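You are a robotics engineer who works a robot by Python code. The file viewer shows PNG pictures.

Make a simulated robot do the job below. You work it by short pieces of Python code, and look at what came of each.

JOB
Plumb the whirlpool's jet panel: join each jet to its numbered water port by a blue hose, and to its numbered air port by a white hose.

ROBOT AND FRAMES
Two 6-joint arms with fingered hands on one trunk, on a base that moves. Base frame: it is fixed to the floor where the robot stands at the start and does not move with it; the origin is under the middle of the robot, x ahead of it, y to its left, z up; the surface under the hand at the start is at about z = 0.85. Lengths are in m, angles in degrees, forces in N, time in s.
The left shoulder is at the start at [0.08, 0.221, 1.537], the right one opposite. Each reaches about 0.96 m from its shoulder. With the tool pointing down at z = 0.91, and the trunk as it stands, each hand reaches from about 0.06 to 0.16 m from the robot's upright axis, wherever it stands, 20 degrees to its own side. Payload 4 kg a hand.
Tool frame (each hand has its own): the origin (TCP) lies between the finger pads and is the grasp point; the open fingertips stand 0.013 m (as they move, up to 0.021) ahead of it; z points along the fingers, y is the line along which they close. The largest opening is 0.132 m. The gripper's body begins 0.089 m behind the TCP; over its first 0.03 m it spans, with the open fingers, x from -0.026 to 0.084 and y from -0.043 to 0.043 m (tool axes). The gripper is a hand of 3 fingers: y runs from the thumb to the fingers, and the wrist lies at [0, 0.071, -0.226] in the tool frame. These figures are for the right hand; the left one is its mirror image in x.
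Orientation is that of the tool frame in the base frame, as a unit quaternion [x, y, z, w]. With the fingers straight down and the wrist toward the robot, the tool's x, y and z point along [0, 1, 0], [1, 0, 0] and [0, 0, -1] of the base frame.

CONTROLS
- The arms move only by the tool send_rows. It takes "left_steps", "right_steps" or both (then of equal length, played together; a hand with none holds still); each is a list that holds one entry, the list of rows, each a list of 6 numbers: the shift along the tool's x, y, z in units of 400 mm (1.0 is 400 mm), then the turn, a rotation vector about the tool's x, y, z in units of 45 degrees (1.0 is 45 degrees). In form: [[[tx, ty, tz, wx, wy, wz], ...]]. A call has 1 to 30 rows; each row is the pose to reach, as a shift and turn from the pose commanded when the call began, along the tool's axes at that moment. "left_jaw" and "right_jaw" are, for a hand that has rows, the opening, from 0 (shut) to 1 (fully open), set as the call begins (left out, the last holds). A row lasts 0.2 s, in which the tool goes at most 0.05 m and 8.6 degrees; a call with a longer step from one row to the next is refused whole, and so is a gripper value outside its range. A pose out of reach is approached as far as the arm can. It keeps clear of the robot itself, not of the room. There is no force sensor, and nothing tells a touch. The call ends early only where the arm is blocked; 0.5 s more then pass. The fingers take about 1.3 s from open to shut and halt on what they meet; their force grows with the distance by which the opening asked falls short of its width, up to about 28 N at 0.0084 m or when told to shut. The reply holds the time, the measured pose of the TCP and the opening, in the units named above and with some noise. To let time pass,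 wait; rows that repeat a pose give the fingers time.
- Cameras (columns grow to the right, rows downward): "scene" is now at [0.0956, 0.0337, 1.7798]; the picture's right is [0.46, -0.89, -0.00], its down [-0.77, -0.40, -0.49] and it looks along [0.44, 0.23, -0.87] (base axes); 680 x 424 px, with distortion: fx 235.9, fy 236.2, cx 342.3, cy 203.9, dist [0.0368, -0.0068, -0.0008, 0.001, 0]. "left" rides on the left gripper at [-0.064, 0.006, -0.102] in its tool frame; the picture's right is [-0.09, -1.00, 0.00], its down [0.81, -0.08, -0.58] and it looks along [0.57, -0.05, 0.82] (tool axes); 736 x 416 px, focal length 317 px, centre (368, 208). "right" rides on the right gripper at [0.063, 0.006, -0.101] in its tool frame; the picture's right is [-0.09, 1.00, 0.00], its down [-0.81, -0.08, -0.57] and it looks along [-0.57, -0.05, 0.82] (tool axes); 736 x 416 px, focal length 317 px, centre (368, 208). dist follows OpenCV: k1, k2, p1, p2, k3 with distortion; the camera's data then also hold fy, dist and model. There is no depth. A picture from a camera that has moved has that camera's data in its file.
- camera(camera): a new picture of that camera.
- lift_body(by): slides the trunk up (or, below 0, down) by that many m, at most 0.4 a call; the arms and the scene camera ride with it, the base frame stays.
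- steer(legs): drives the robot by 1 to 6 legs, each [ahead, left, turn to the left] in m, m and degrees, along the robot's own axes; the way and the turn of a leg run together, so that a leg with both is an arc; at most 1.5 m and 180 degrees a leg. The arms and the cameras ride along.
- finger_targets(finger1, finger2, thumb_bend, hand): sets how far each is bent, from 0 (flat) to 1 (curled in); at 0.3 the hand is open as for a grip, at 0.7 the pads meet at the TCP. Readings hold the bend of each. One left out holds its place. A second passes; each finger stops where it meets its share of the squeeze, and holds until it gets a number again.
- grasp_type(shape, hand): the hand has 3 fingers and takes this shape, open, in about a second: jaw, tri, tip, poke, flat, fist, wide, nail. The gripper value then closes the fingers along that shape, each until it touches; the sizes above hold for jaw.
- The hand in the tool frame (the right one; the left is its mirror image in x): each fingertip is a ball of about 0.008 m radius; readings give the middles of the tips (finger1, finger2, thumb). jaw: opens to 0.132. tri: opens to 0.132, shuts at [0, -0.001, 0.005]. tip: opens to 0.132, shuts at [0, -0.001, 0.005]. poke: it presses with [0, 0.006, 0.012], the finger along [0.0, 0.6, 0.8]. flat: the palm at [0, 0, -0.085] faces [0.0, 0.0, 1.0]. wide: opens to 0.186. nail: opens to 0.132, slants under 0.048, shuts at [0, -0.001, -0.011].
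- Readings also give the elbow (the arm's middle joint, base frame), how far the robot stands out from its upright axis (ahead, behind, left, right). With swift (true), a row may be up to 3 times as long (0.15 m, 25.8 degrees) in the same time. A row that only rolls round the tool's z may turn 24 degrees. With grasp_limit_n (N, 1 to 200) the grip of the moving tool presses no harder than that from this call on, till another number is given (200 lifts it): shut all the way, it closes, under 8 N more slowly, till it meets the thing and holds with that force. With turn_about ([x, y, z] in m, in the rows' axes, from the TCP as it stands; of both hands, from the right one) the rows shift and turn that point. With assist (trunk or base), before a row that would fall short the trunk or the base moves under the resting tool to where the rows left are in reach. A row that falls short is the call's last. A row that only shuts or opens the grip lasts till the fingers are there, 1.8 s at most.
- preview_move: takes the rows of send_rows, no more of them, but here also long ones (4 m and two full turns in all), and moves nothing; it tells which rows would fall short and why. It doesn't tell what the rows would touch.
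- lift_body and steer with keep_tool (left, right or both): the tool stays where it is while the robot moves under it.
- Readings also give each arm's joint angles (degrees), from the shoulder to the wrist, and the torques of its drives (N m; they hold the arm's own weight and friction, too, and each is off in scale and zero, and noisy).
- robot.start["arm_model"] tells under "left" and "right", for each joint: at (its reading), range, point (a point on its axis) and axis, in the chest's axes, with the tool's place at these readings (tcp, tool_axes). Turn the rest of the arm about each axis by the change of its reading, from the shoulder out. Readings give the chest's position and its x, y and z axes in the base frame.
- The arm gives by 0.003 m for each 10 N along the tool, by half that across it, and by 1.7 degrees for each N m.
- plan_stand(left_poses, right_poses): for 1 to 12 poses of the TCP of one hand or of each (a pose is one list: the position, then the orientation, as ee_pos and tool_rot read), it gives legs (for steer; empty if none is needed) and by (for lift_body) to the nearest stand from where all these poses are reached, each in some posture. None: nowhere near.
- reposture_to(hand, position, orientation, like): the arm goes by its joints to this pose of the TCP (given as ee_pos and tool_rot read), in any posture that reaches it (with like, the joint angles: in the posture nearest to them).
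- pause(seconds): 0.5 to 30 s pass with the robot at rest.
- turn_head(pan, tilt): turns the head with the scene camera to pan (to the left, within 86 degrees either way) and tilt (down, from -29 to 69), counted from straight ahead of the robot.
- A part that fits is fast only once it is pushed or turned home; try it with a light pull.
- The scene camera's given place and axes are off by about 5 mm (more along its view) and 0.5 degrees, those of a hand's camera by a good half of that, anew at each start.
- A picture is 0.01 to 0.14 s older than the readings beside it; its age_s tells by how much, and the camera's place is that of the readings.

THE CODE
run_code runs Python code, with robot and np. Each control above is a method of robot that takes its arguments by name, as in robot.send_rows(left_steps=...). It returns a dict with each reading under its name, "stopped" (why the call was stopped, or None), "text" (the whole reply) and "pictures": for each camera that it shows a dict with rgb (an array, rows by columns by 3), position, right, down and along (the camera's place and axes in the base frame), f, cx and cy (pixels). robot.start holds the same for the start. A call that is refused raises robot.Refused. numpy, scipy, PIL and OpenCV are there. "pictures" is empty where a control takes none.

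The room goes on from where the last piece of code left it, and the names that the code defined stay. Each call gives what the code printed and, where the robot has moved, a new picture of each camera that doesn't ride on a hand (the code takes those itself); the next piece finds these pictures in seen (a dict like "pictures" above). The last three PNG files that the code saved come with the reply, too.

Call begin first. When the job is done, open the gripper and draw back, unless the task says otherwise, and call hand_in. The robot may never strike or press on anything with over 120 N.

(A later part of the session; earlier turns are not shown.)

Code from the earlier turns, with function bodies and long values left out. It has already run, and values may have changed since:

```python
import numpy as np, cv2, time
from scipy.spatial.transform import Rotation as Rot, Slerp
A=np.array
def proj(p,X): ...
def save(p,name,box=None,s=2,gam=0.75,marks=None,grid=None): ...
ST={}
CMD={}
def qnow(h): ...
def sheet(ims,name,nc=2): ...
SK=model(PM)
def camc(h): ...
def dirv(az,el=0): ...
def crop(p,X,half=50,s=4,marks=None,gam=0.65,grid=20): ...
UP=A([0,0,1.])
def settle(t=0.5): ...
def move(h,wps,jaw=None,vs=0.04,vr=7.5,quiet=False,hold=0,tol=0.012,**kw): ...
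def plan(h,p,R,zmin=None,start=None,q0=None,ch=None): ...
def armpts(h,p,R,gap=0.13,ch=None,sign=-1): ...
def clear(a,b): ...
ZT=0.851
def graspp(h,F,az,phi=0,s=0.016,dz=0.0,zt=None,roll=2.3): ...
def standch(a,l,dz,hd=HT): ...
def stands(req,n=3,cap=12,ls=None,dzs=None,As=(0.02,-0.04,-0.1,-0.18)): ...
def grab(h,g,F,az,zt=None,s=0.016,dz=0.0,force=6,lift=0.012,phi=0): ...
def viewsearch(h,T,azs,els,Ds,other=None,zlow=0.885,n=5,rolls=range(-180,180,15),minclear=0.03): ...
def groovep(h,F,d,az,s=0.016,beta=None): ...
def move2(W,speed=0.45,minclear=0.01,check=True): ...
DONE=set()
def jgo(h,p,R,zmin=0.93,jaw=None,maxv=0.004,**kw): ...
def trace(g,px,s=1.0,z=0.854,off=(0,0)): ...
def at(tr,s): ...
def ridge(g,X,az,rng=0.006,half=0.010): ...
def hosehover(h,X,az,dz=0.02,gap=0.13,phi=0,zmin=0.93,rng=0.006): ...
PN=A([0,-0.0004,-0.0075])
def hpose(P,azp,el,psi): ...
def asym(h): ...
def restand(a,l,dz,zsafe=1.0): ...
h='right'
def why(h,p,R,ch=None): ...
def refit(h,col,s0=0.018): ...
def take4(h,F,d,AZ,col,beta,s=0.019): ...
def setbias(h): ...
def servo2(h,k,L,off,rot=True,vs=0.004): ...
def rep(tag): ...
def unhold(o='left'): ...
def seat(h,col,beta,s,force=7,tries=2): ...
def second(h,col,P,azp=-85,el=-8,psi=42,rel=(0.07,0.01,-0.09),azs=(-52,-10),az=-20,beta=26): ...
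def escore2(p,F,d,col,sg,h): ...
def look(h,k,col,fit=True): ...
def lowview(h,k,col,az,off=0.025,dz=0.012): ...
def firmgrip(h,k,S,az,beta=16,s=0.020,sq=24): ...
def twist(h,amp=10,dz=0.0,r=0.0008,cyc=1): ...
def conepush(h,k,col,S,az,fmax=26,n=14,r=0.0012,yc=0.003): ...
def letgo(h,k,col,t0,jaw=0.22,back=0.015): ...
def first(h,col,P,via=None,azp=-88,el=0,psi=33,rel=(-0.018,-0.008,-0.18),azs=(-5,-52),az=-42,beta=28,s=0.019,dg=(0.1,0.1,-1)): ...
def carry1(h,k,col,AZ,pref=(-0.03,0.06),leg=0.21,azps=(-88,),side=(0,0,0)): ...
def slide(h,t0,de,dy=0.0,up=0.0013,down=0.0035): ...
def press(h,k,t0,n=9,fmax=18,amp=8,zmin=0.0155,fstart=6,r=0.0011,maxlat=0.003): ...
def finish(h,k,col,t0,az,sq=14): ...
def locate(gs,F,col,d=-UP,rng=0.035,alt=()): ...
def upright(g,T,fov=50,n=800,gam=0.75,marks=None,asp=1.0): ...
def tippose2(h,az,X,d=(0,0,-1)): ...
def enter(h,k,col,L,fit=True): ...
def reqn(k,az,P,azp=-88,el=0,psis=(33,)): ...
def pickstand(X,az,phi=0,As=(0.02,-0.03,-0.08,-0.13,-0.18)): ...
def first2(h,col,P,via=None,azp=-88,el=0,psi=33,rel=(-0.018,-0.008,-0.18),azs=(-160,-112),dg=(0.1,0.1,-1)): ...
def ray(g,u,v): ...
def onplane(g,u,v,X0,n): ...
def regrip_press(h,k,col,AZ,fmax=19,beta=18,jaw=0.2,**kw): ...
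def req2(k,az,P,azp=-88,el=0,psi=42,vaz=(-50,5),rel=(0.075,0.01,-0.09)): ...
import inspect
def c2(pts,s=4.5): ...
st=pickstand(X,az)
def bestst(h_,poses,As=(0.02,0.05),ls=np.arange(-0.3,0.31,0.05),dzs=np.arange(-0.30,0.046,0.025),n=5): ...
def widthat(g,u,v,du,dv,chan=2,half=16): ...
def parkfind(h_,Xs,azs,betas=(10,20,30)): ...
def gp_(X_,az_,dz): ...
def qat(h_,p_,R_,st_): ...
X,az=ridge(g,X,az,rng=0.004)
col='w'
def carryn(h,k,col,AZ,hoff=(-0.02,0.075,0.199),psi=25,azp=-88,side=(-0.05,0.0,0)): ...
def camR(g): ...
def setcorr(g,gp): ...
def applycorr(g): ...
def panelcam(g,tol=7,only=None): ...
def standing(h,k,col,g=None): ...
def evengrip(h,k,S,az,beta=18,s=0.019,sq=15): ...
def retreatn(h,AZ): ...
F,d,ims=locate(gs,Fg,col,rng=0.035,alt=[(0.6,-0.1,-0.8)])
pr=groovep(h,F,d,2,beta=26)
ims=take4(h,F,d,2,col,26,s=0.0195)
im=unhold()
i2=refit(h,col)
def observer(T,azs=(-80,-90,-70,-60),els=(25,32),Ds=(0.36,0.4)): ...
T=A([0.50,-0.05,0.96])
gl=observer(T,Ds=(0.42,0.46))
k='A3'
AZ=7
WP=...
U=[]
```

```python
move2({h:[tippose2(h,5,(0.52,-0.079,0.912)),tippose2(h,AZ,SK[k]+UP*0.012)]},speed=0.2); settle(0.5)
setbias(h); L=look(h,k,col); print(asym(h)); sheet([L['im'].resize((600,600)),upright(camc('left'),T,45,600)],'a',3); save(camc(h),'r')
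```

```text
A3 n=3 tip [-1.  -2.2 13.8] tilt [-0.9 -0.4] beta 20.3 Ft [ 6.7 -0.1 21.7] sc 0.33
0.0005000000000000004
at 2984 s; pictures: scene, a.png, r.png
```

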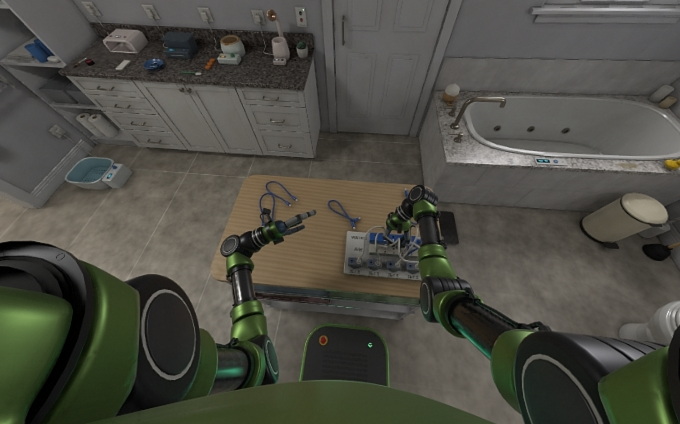

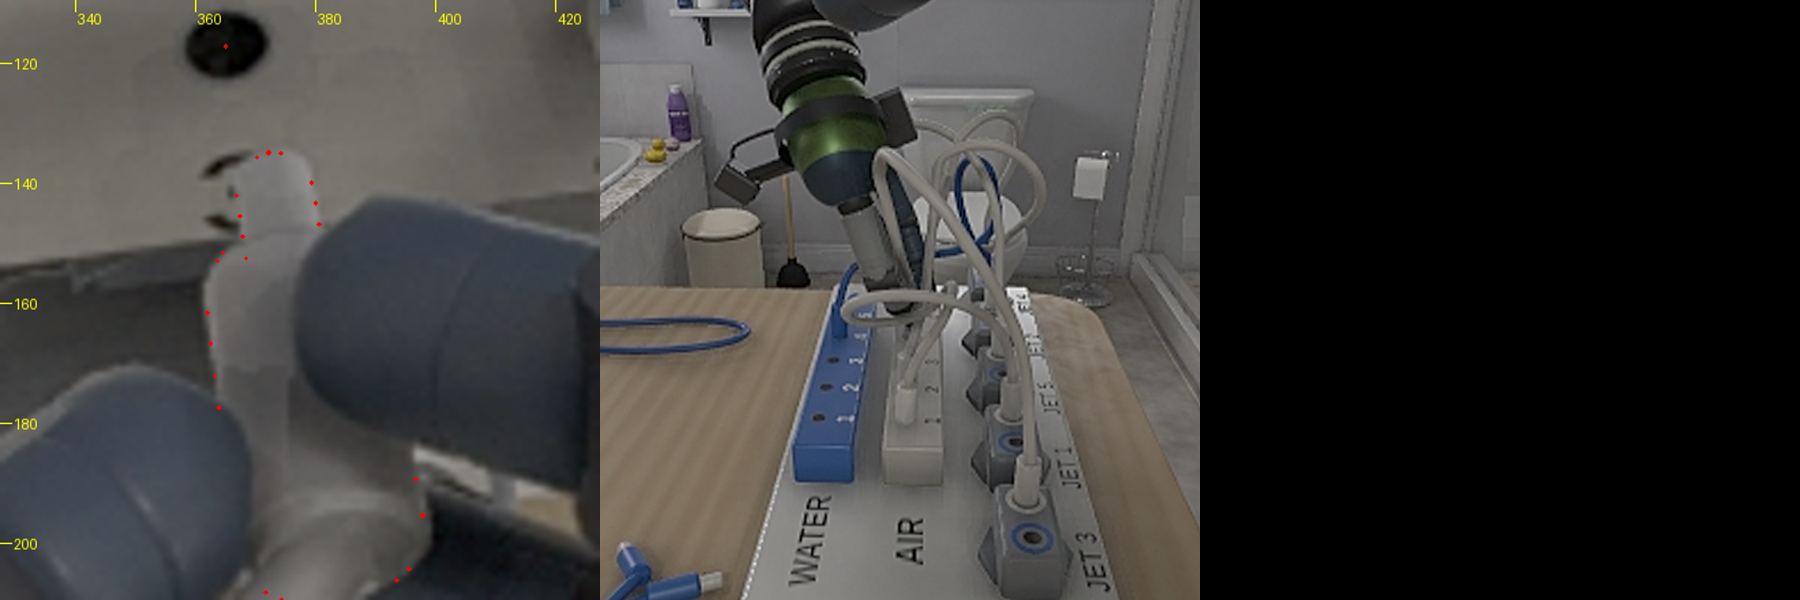

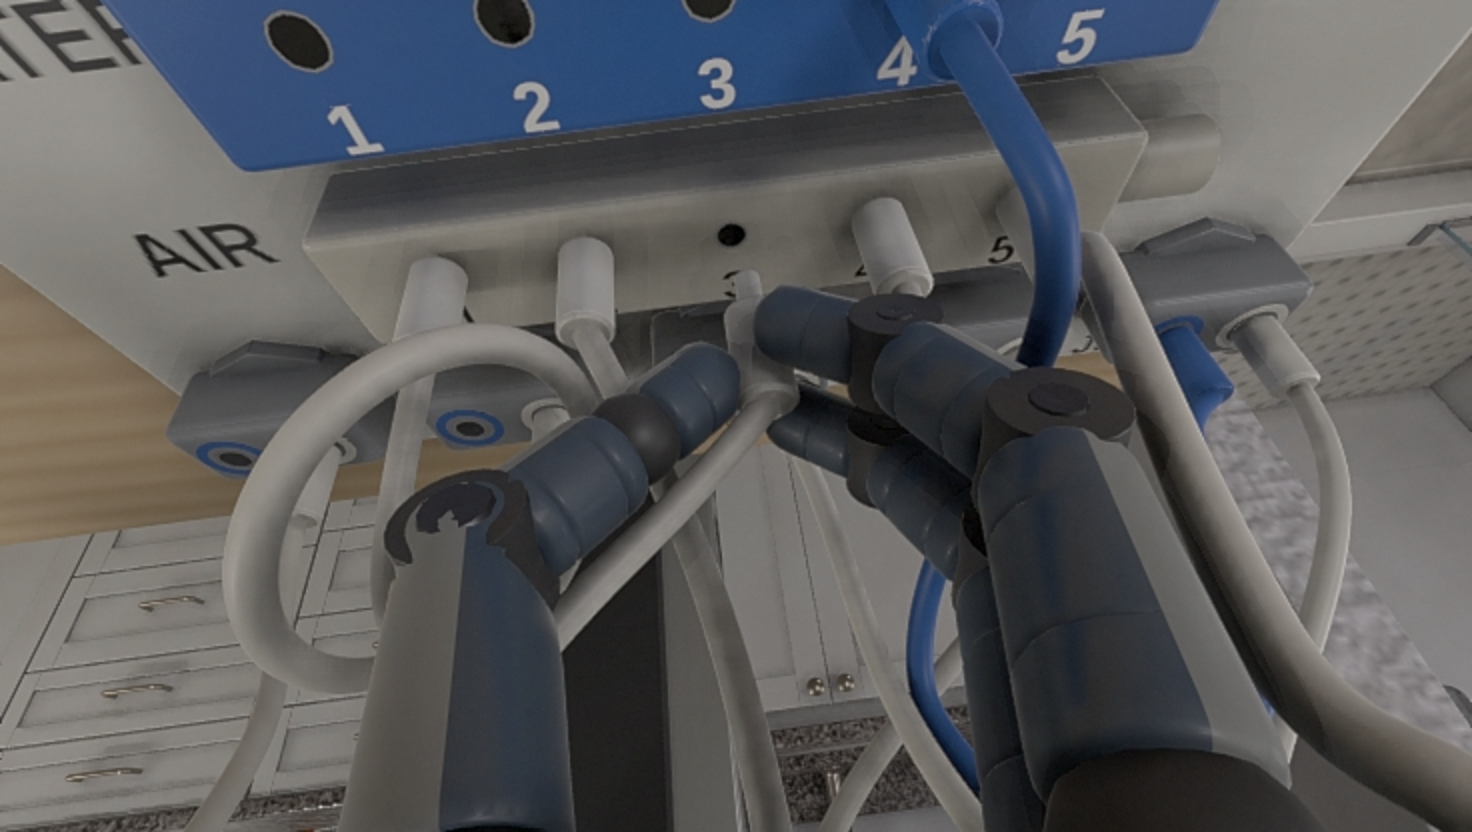

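```python
servo2(h,k,L,UP*0.007); L=look(h,k,col,fit=False); i0=L['im']
t0,i2=enter(h,k,col,L,fit=False); sheet([i.resize((400,400)) for i in [i0]+i2],'a',3)
```

```text
A3 n=4 tip [-0.8 -0.3  7.1] tilt [-0.1 -0.4] beta 20.3 Ft [ 6.7 -0.1 21.7] sc 0.00
A3 n=4* tip [3.1 0.8 3. ] tilt [-0.1 -0.5] beta 20.3 Ft [ 6.7 -0.1 21.7] sc 0.00
A3 n=3* tip [1.5 0.3 1.8] tilt [-0.2 -0.6] beta 20.3 Ft [ 6.7 -0.1 21.7] sc 0.00
forces [-0.7  5.9  4.8]
at 2990 s; pictures: scene, a.png
```

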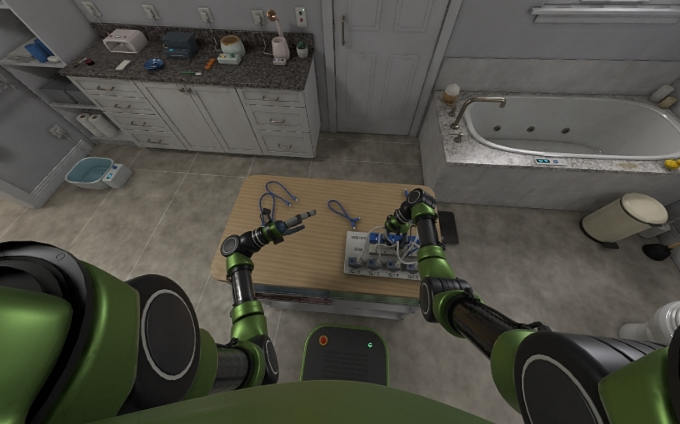

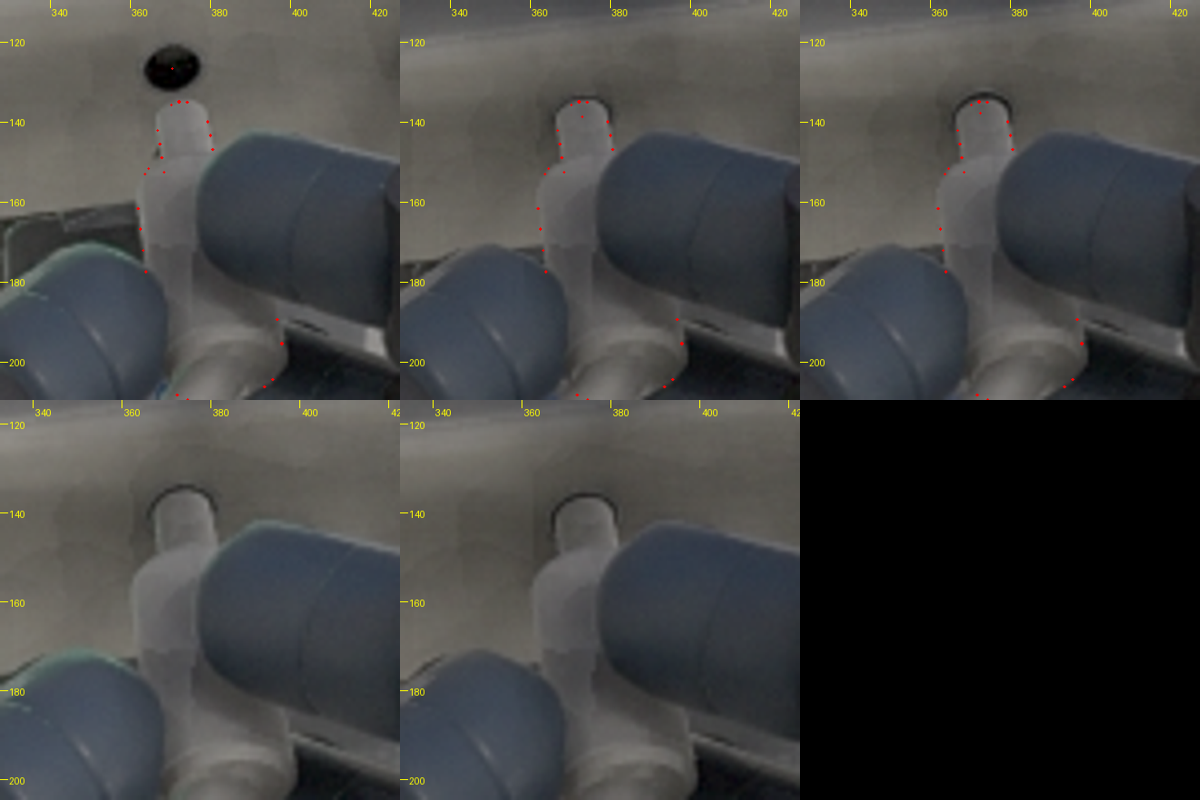

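```python
ims=press(h,k,t0,n=3,fmax=8,fstart=2,amp=5); sheet([i.resize((440,440)) for i in ims],'a',3); save(camc(h),'r')
```

```text
7(3,-0)z26 5(2,-0)z24 8(3,-1)z22 [[0.0118, 0.0086, 0.0045], [-0.0117, 0.0085, 0.0047], [-0.0004, -0.0103, 0.003]]
at 3000 s; pictures: scene, a.png, r.png
```

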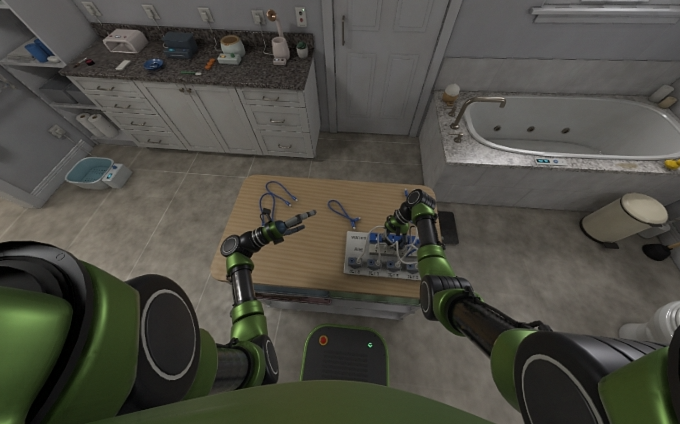

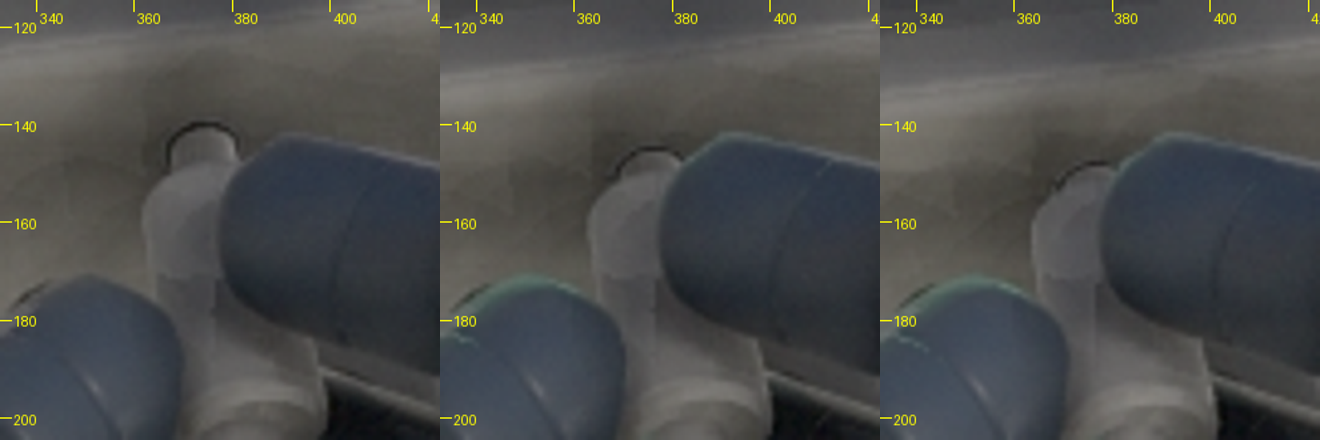

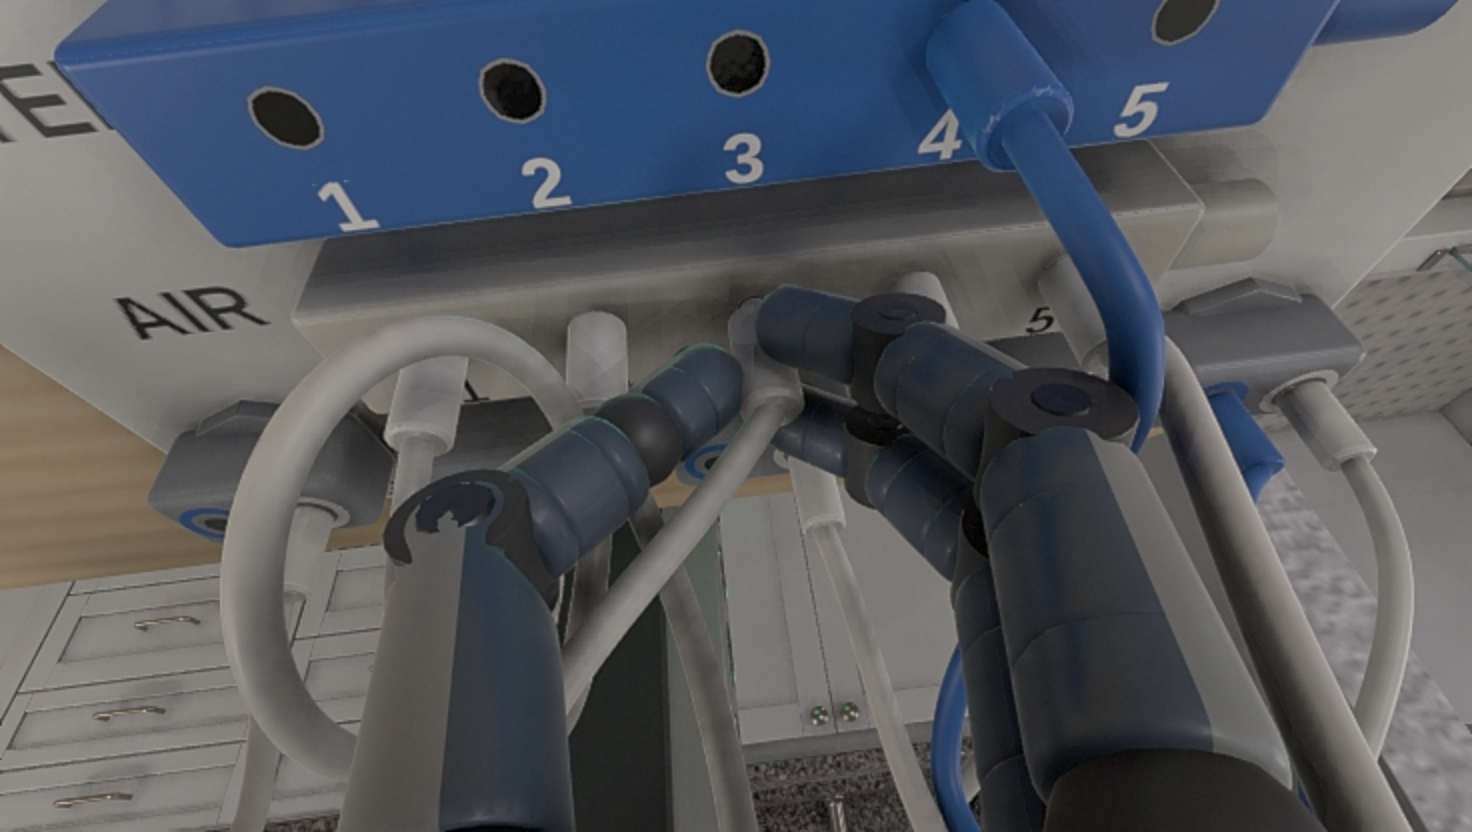

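```python
move(h,CMD[h],jaw=0,hold=3,grasp_limit_n=14,quiet=True); settle()
ims=press(h,k,t0,n=6,fmax=19,amp=5,zmin=0.0165); S,i2=letgo(h,k,col,t0,jaw=0.18); sheet([i.resize((330,330)) for i in ims[-5:]+i2+[crop(S['gp'],SK[k]+UP*0.008,30,7.3)]],'a',4); save(S['gp'],'r')
```

```text
11(2,0)z22 12(1,-2)z20 15(3,0)z17 14(-0,-0)z17 16(-2,-1)z16 [[0.0124, 0.0077, 0.0053], [-0.0113, 0.0057, 0.0054], [0.0004, -0.008, 0.0006]]
standing A3 n=5 gap 0.6 mm tilt [-1.9 -0.7] off [-0.  0.] sc 0.35
at 3024 s; pictures: scene, a.png, r.png
```

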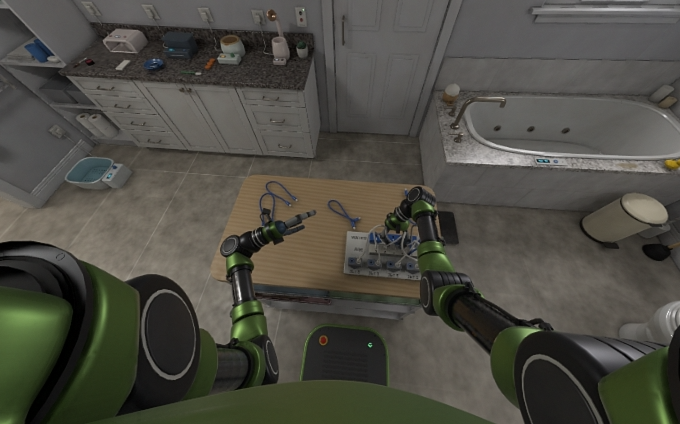

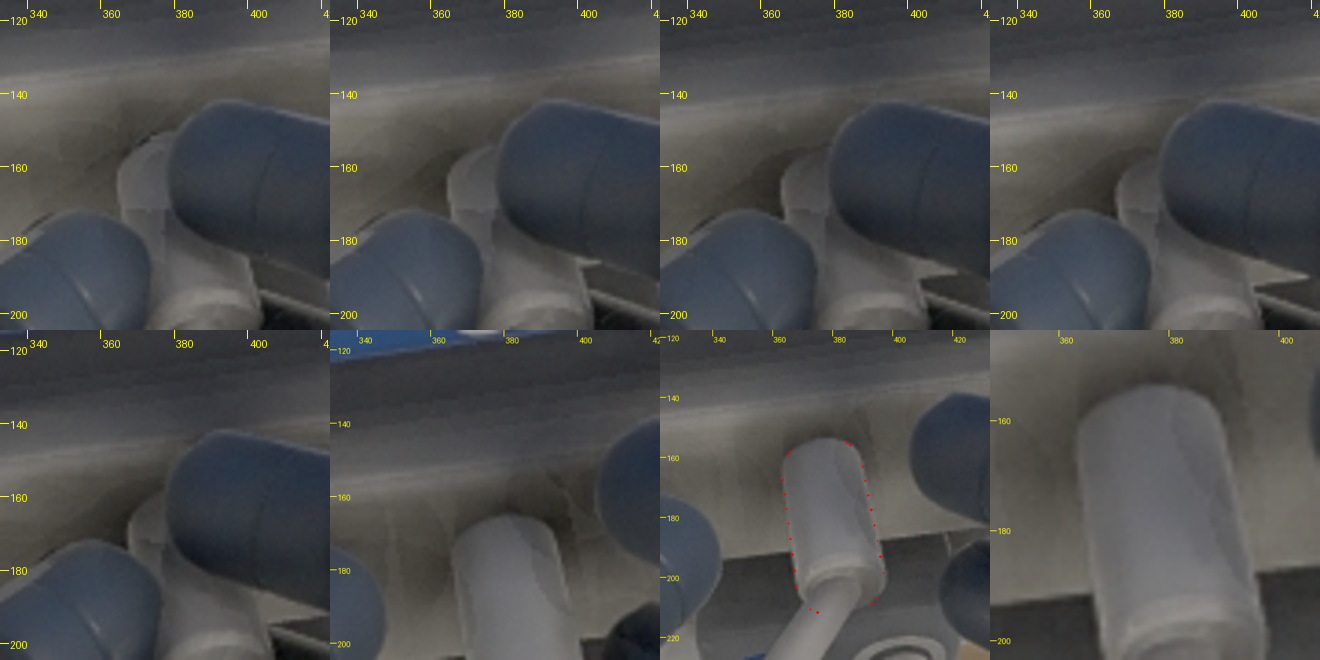

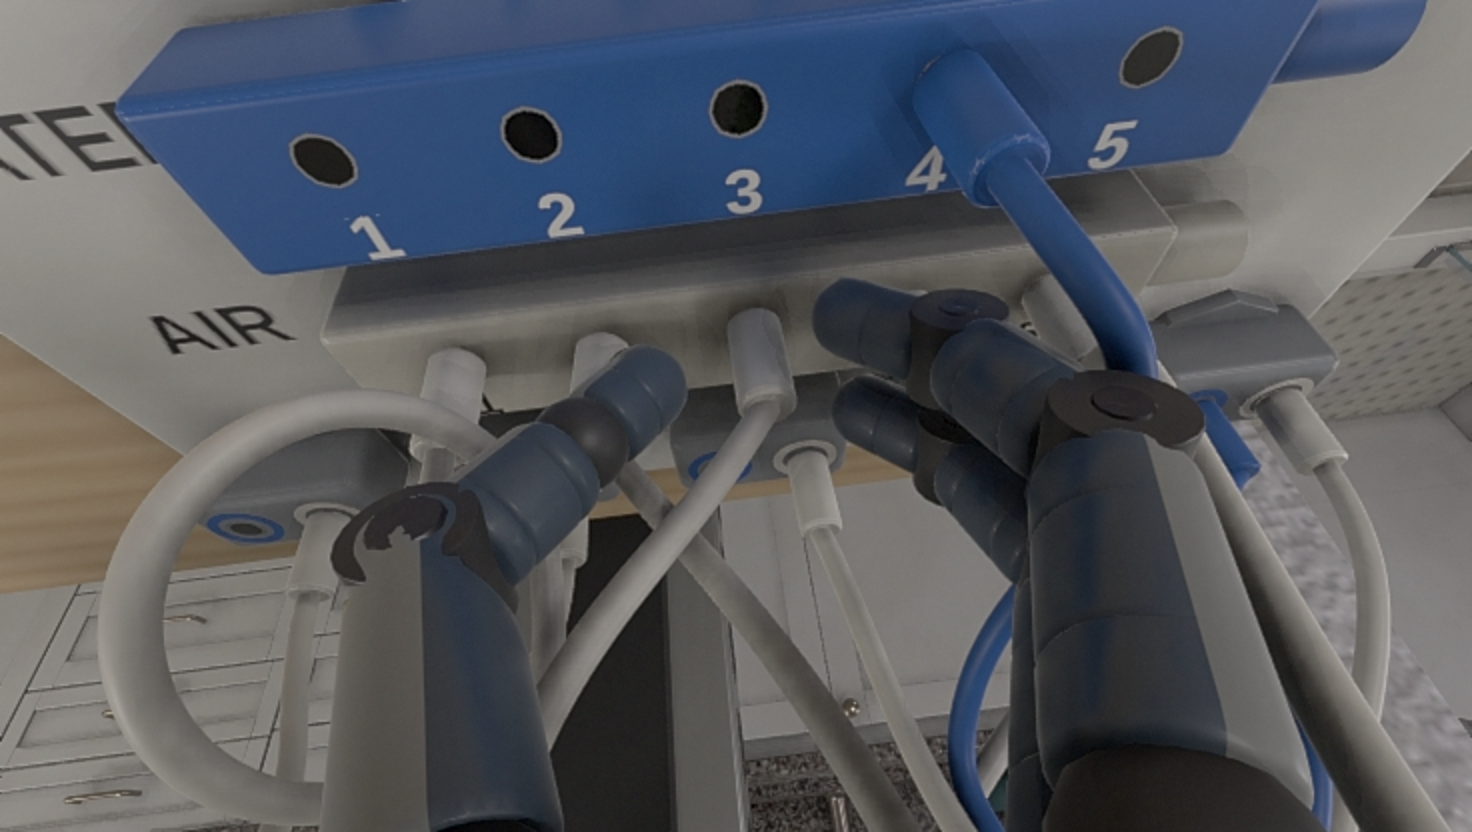

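```python
DONE.add('A3')
p0,R0=CMD[h]; e=dirv(7); Rr=Rot.from_euler('z',-10,degrees=True)*R0
move2({h:[(p0+e*0.025+UP*0.02,R0),(p0+e*0.06+UP*0.045,R0)]},speed=0.3); settle(0.5)
move2({h:[(p0+e*0.10+UP*0.09,Rr)]},speed=0.3); move(h,CMD[h],jaw=0.7,hold=4,quiet=True); settle(0.7)
g=camc(h); save(g,'r'); upright(camc('left'),T,45,800).save('a.png')
```

```text
at 3031 s; pictures: scene, r.png, a.png
```

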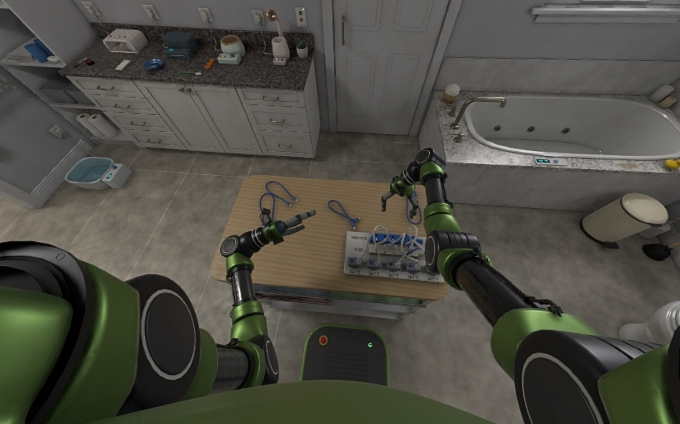

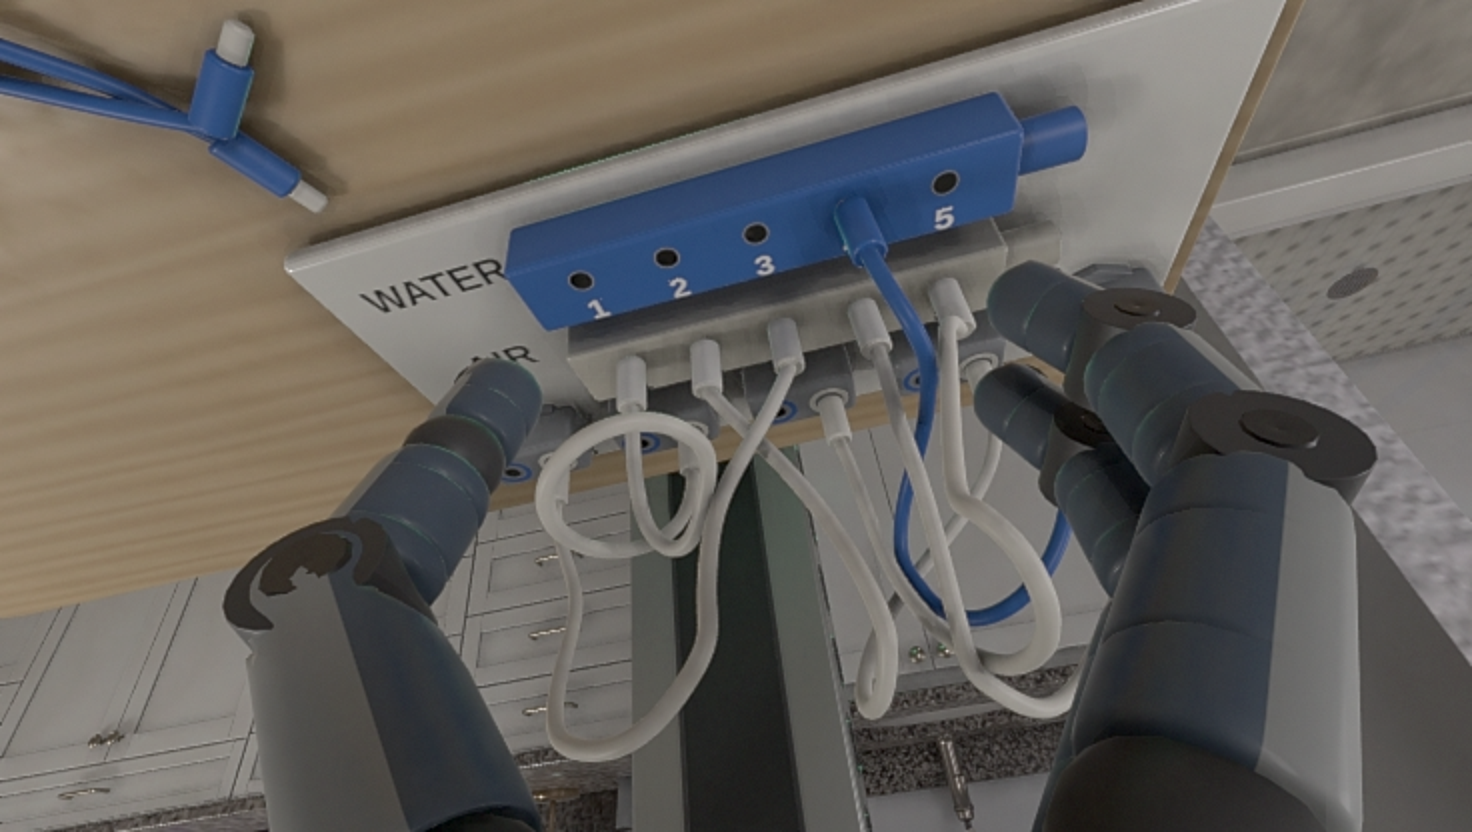

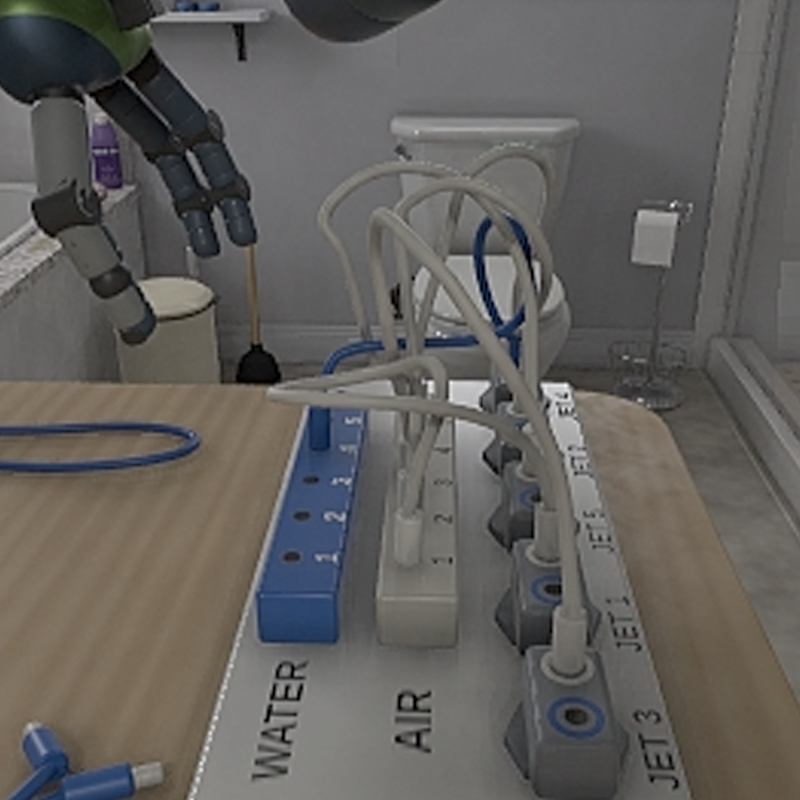

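```python
ARC=A([[0.44,-0.18,1.07],[0.47,-0.11,1.05],[0.52,-0.14,1.045],[0.56,-0.14,1.02],[0.5,-0.08,1.03],[0.45,-0.23,1.03],[0.55,-0.01,0.97],[0.45,-0.13,1.05],[0.42,-0.12,1.0],[0.5,0.02,1.04],[0.46,0.05,1.01],[0.51,-0.02,1.01]])
OBST=(ARC,np.full(len(ARC),0.012)); ARC=(ARC,np.full(len(ARC),0.003))
p0,R0=CMD[h]; p1,R1=groovep(h,A([0.60,-0.40,1.06]),-UP,-55,beta=20)
move2({h:[(p0+A([0.03,-0.06,0.07]),Rot.from_euler('z',-20,degrees=True)*R0),(p1,R1)]},speed=0.6)
T=A([0.67,0.15,ZT])
cand=viewsearch('left',T,[0,-30,30,-60,60],[75,65],[0.27,0.3],zlow=0.97)
c=cand[0]; jgo('left',c[7],c[8],zmin=0.98); settle(); gl=camc('left'); save(gl,'l',grid=50); crop(gl,T,110,4.5).save('a.png'); print(qnow('left').round(0))
```

```text
[(0, 75, 0.27, 15, 36, np.float64(0.458)), (0, 75, 0.27, 0, 33, np.float64(0.448)), (0, 75, 0.27, 30, 37, np.float64(0.466)), (0, 75, 0.3, 15, 34, np.float64(0.454)), (0, 75, 0.3, 30, 33, np.float64(0.461))]
[ -7.  11.  75.  52. -65.  36.]
at 3041 s; pictures: scene, l.png, a.png
```

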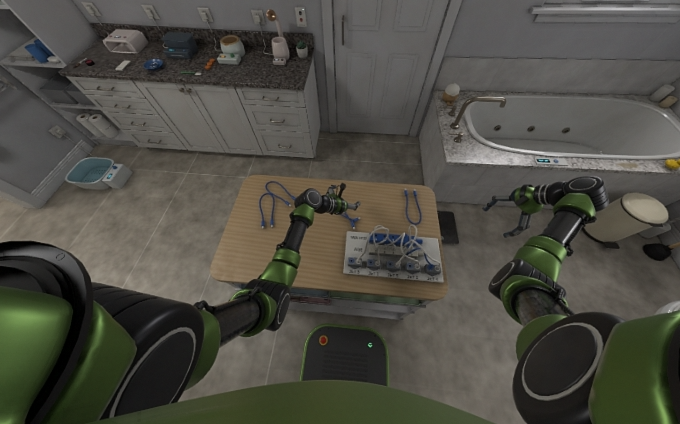

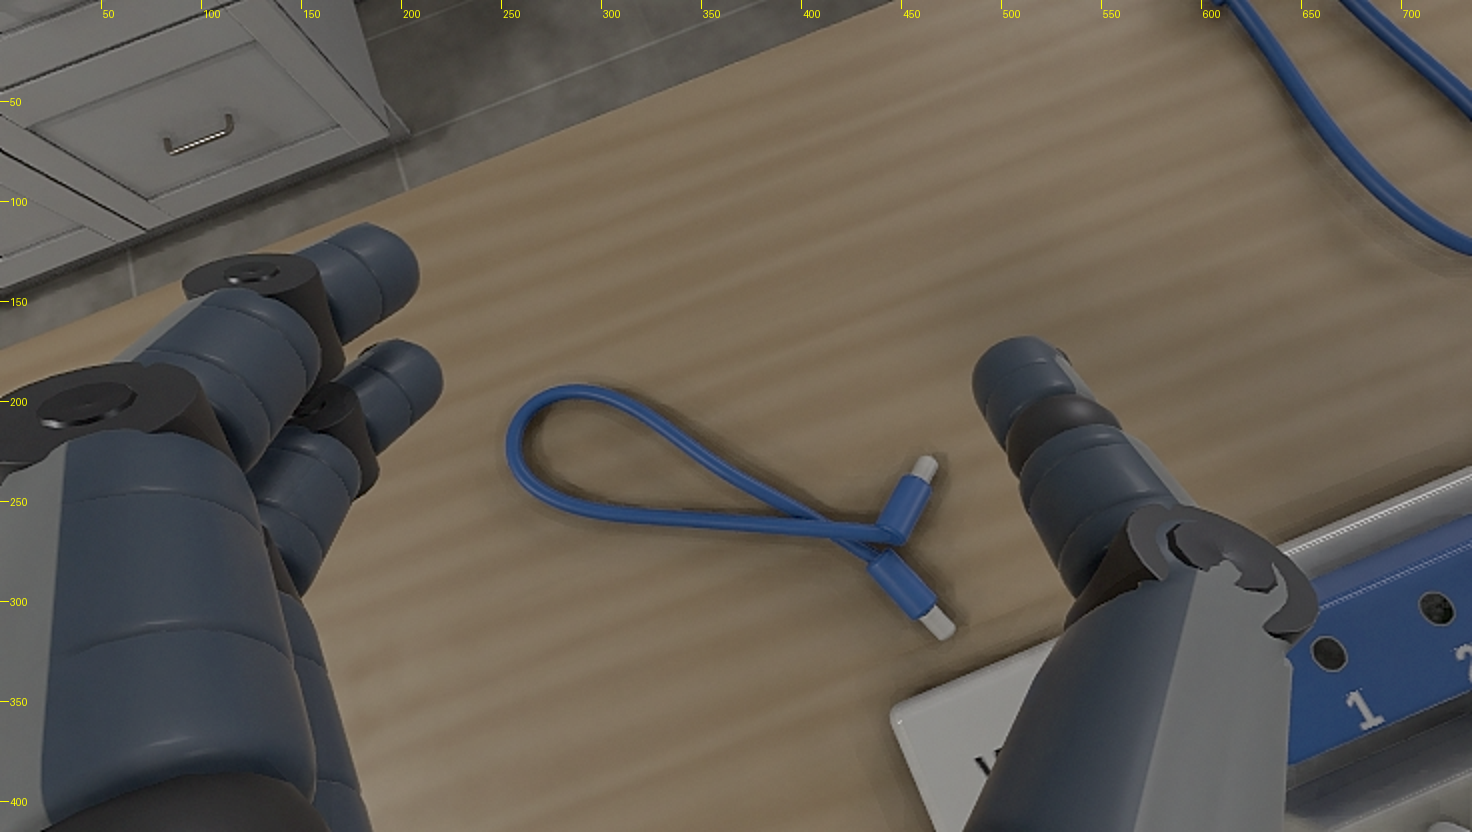

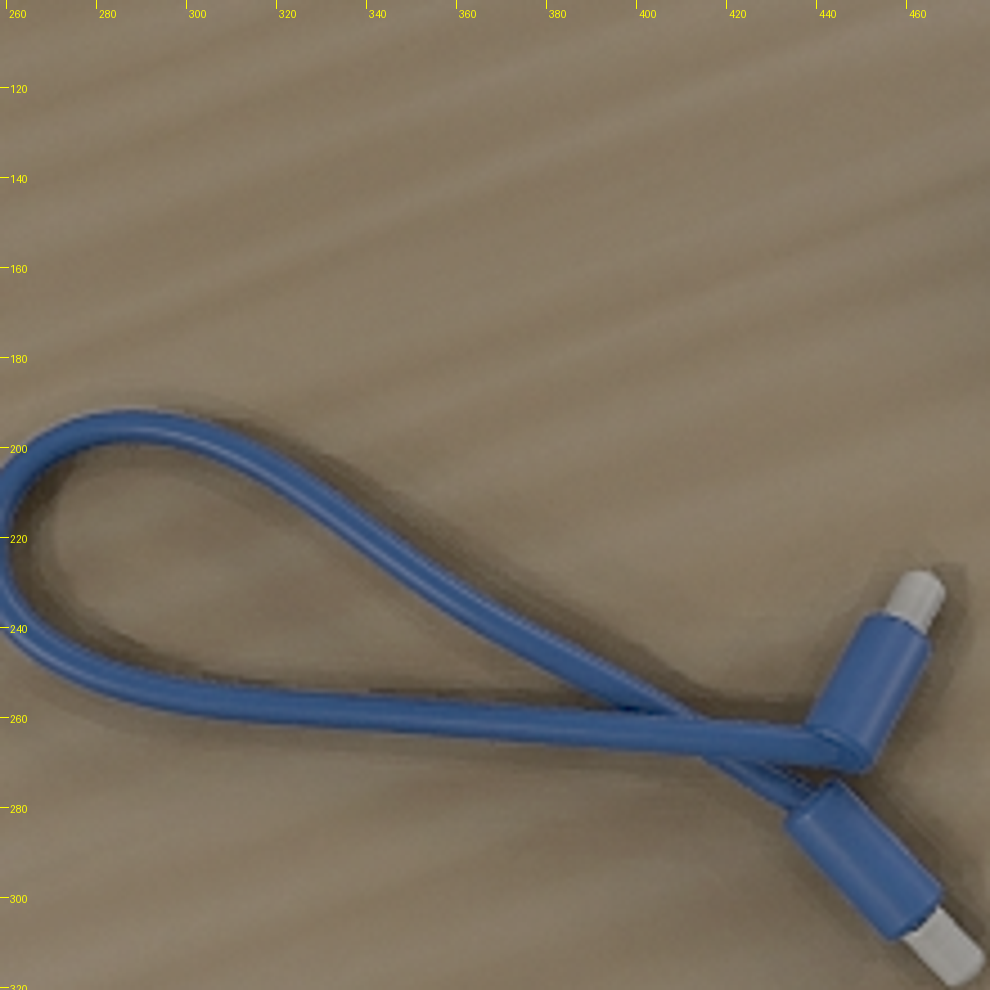

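```python
tr=trace(gl,[(893,534),(820,528),(740,523),(660,518),(590,512),(538,490),(514,450),(528,410),(575,391),(630,405),(690,450),(750,490),(815,525),(877,558)],2.0,z=0.855)
X,az=at(tr,0.108); print(tr[1][-1],X,az); st=pickstand(X,az); print(qat('left',*graspp('left',X,az,s=0),st))
restand(*st,zsafe=1.0)
g,X,az,im=hosehover('left',X,az,rng=0.008,zmin=0.95,gap=0.11); print(X,az,qnow('left').round(0)); im.save('a.png')
```

```text
0.3569586414036386 [0.6429 0.205  0.855 ] 71.34139648060061
[]
Traceback (most recent call last):
  File "code356", line 2, in <module>
    X,az=at(tr,0.108); print(tr[1][-1],X,az); st=pickstand(X,az); print(qat('left',*graspp('left',X,az,s=0),st))
                                                 ~~~~~~~~~^^^^^^
  File "code279", line 5, in pickstand
    r=stands(rp,n=3,cap=14,As=As,ls=np.arange(-0.45,0.61,0.05)); print([np.round(x[1:],3).tolist() for x in r]); return r[0][2:]
                                                                                                                        ~^^^
IndexError: list index out of range
at 3041 s; pictures: none, as the robot has not moved
```

```python
for st_ in[(0.02,0.0,0.044),(0.02,0.0,-0.1),(0.02,0.2,-0.1),(0.02,-0.2,-0.1),(0.02,0.3,-0.2),(0.02,-0.3,-0.15),(0.02,0.4,-0.1)]:
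    print(st_,''.join(why('left',*graspp('left',X,a,s=0),standch(*st_)) for a in range(0,181,15)))
print(list(range(0,181,15)))
```

```text
(0.02, 0.0, 0.044)   ---   ---   ---   ---   ---   ---   ---   ---   ---   ---   ---   ---   --- 
(0.02, 0.0, -0.1)   20r   12r    5r    0r   ---   ---   ---   ---   ---    0r    7r   14r   22r 
(0.02, 0.2, -0.1)   ---   ---   ---   ---   ---   ---   ---   ---   ---   ---   ---   ---    0r 
(0.02, -0.2, -0.1)   30r   22r   14r    6r    0r   ---   ---   ---   ---   ---   -1r    4r   11r 
(0.02, 0.3, -0.2)   ---   ---   ---   ---   ---   ---   ---   ---   ---   ---   ---   ---    1r 
(0.02, -0.3, -0.15)   346   276   206   12r    4r   -1r   ---   ---   ---   ---   ---    0r    7r 
(0.02, 0.4, -0.1)   ---   ---   ---   ---   ---   ---   ---   ---   ---   ---   ---   ---   --- 
[0, 15, 30, 45, 60, 75, 90, 105, 120, 135, 150, 165, 180]
at 3041 s; pictures: none, as the robot has not moved
```

```python
for a_ in(0.02,0.07):
  for l_ in(-0.25,-0.15,-0.05):
    print(a_,l_,' | '.join(''.join(why('left',*graspp('left',X,az,s=0,dz=d_),standch(a_,l_,dz_)) for d_ in(0,0.04)) for dz_ in(-0.05,-0.1,-0.15,-0.2,-0.25,-0.3)))
X2,az2=at(tr,0.357-0.108); print(X2,az2)
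```

```text
0.02 -0.25   ---   ---  |   ---    3r  |    26   -56  |   -66  -126  |  -146  -196  |  -206  -246 
0.02 -0.15   ---   ---  |   -1r   -16  |   -36  -116  |  -126  -186  |  -196  -256  |  -266  -306 
0.02 -0.05   ---   ---  |   ---   -36  |   -56  -136  |  -146  -216  |  -226  -276  |  -296  -336 
0.07 -0.25    1r    46  |    26   -46  |   -66  -126  |  -136  -186  |  -196  -246  |  -256  -296 
0.07 -0.15    7r   -16  |   -36  -106  |  -116  -176  |  -196  -246  |  -256  -306  |  -316  -366 
0.07 -0.05    5r   -36  |   -56  -126  |  -146  -206  |  -226  -276  |  -296  -346  |  -356  -406 
[0.6794 0.1847 0.855 ] -141.5949716764281
at 3041 s; pictures: none, as the robot has not moved
```

```python
X,az=at(tr,0.110); azg=51
best=bestst('left',[graspp('left',X,azg,s=0),graspp('left',X,azg,s=0,dz=0.04)],As=(0.02,0.05),ls=np.arange(-0.4,0.0,0.05)); print(best)
for st_ in[(0.03,-0.3,-0.12),(0.03,-0.3,-0.14),(0.03,-0.25,-0.12),(0.03,-0.35,-0.15)]:
    print(st_,[why('left',*graspp('left',X,azg,s=0,dz=d_),standch(*st_)) for d_ in(0,0.04,0.08)],qat('left',*graspp('left',X,azg,s=0),st_))
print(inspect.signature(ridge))
```

```text
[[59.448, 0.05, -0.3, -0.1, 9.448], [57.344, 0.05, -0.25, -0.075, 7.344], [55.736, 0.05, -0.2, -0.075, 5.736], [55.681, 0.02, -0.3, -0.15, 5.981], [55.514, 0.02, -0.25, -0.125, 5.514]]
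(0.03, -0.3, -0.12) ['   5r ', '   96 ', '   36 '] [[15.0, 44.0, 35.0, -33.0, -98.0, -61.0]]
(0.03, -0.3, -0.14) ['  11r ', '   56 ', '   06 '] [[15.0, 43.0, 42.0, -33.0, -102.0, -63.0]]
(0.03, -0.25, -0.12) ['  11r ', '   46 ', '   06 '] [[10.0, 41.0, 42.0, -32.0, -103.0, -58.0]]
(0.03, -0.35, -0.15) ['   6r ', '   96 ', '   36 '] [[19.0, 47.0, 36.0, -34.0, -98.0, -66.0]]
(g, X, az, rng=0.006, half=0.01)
at 3041 s; pictures: none, as the robot has not moved
```

```python
X,az=at(tr,0.115); azf=az-180; print(X,azf)
lay=A([0.44,0.27,0.854])
poses=[('left',*graspp('left',X,azf,s=0,dz=d_)) for d_ in(0,0.08)]+[('left',*graspp('left',lay,a_,s=0,dz=d_)) for a_,d_ in((95,0),(95,0.06),(180,0.08))]
r=stands(poses,n=4,cap=14,As=(0.02,-0.03,-0.08,-0.13),ls=np.arange(-0.3,0.41,0.05)); print([np.round(x[1:],3).tolist() for x in r])
st=r[0][2:]; print([qat(*p_,st) for p_ in poses])
```

```text
[0.6453 0.2117 0.855 ] -111.26377327575122
[]
Traceback (most recent call last):
  File "code360", line 5, in <module>
    st=r[0][2:]; print([qat(*p_,st) for p_ in poses])
       ~^^^
IndexError: list index out of range
at 3041 s; pictures: none, as the robot has not moved
```

```python
for st_ in[(0.02,0.0,-0.05),(0.02,0.0,0.0),(0.02,-0.15,-0.05),(0.02,0.15,-0.05),(-0.03,0.0,-0.05),(0.02,0,0.044)]:
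    print(st_,''.join(why(*p_,standch(*st_)) for p_ in poses),'|',''.join(why('left',*graspp('left',lay,a_,s=0),standch(*st_)) for a_ in(110,125,140,155,170)))
```

```text
(0.02, 0.0, -0.05)   217   167  -116  -216    46  |  -106   -76   -36    26    96 
(0.02, 0.0, 0.0)   14r   197   -26  -136   116  |   -16    06    46   106   176 
(0.02, -0.15, -0.05)   31r   347   -76  -176   -66  |   -96   -96   -86   -46    06 
(0.02, 0.15, -0.05)    17    07   -76  -176   186  |   -46    06    76   146   236 
(-0.03, 0.0, -0.05)    9r   197   -86  -186    66  |   -76   -56    06    46   116 
(0.02, 0, 0.044)   ---   227    66   -56   176  |    76    96   126   176   236
at 3041 s; pictures: none, as the robot has not moved
```

```python
X,az=at(tr,0.110); azg=50
move('left',CMD['left'],jaw=0.15,hold=3,quiet=True,grasp_limit_n=200)
move2({'left':(CMD['left'][0]+A([-0.03,0.22,0.1]),CMD['left'][1])},speed=0.8)
restand(0.022,-0.28,-0.135,zsafe=0.98); print(CMD['left'][0],CMD['right'][0])
pa=graspp('left',X,30,s=0,dz=0.08); pb_=graspp('left',X,azg,s=0,dz=0.02); print(why('left',*pa),why('left',*pb_),why('left',*graspp('left',X,azg,s=0)))
jgo('left',*pa,zmin=0.93); move2({'left':pb_},speed=0.4); settle()
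g=camc('left'); X,az=ridge(g,X,az,rng=0.008); print(X,az)
tips=A([CMD['left'][0]+CMD['left'][1].apply(t_) for t_ in ST['left_fingertips']]); tips[:,2]=0.855
crop(g,X,130,3,proj(g,np.r_[A([X+dirv(az)*t for t in np.linspace(-.015,.015,7)]),tips])).save('a.png')
```

```text
stand [ 0.018 -0.275 -0.132  7.1  ]
[0.671  0.0773 0.9998] [ 0.6562 -0.6979  0.9972]
  106    106     6r 
ridge off 0.5 mm az 71 sc 0.58
[0.643  0.2068 0.855 ] 70.81245533990565
at 3064 s; pictures: scene, a.png
```

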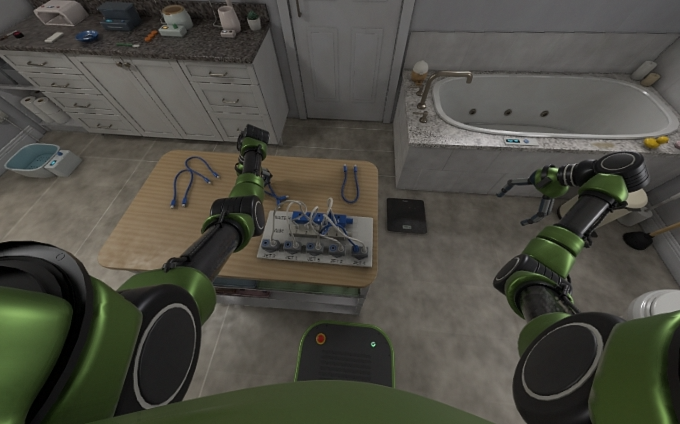

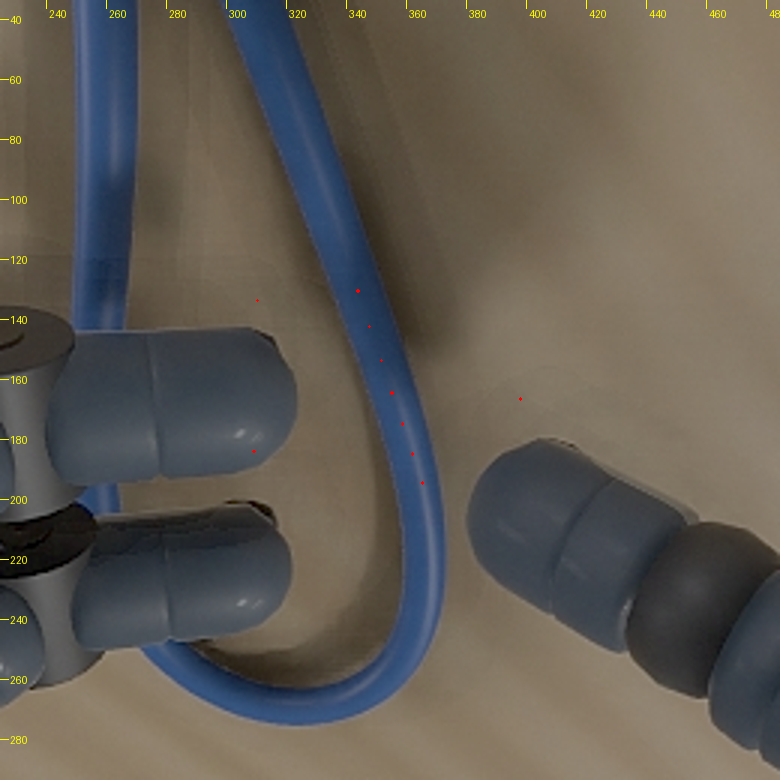

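```python
ims=grab('left',g,X,azg,s=0,force=8,lift=0.03); sheet([i.resize((440,440)) for i in ims],'a',3); save(camc('left'),'l'); print(qnow('left').round(0))
for P in([0.55,0.15,1.15],[0.5,0.15,1.17],[0.55,0.2,1.12]):
    p,R=hpose(P,-88,-10,40); sc,w,mm,mj,q,kk=plan('left',p,R); print(P,why('left',p,R),round(mm),round(mj),q.round(0),kk,len(w))
    PP=A([p_+R_.apply(PN) for p_,R_ in w]); print(PP[::max(1,len(w)//8)].round(2).tolist())
```

```text
touch dtq [-1.  -1.2] lag [0.8 1.2 1.3]
tips [[-0.0123, 0.01, -0.0114], [0.012, 0.0061, -0.0096], [-0.0005, -0.0075, -0.0121]] 0.0002
[  13.   42.   47.  -33. -107.  -65.]
[0.55, 0.15, 1.15]   116  7 3 [  40.   32.   69.  115. -103.  150.] 3 42
[[0.65, 0.2, 0.89], [0.68, 0.21, 0.89], [0.69, 0.22, 0.89], [0.69, 0.22, 0.9], [0.68, 0.21, 0.92], [0.66, 0.19, 0.94], [0.64, 0.17, 0.99], [0.61, 0.15, 1.05], [0.56, 0.15, 1.13]]
[0.5, 0.15, 1.17]   116  8 3 [  44.   27.   81.  117. -104.  158.] 3 44
[[0.65, 0.21, 0.89], [0.68, 0.21, 0.89], [0.69, 0.22, 0.89], [0.69, 0.23, 0.91], [0.67, 0.23, 0.92], [0.65, 0.21, 0.95], [0.62, 0.19, 0.99], [0.59, 0.16, 1.05], [0.54, 0.15, 1.12]]
[0.55, 0.2, 1.12]    46  5 3 [  43.   40.   50.  112. -110.  141.] 3 41
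[[0.65, 0.2, 0.89], [0.67, 0.21, 0.89], [0.68, 0.22, 0.89], [0.68, 0.22, 0.89], [0.66, 0.22, 0.9], [0.64, 0.21, 0.93], [0.62, 0.19, 0.98], [0.59, 0.19, 1.04], [0.55, 0.2, 1.12]]
at 3071 s; pictures: scene, a.png, l.png
```

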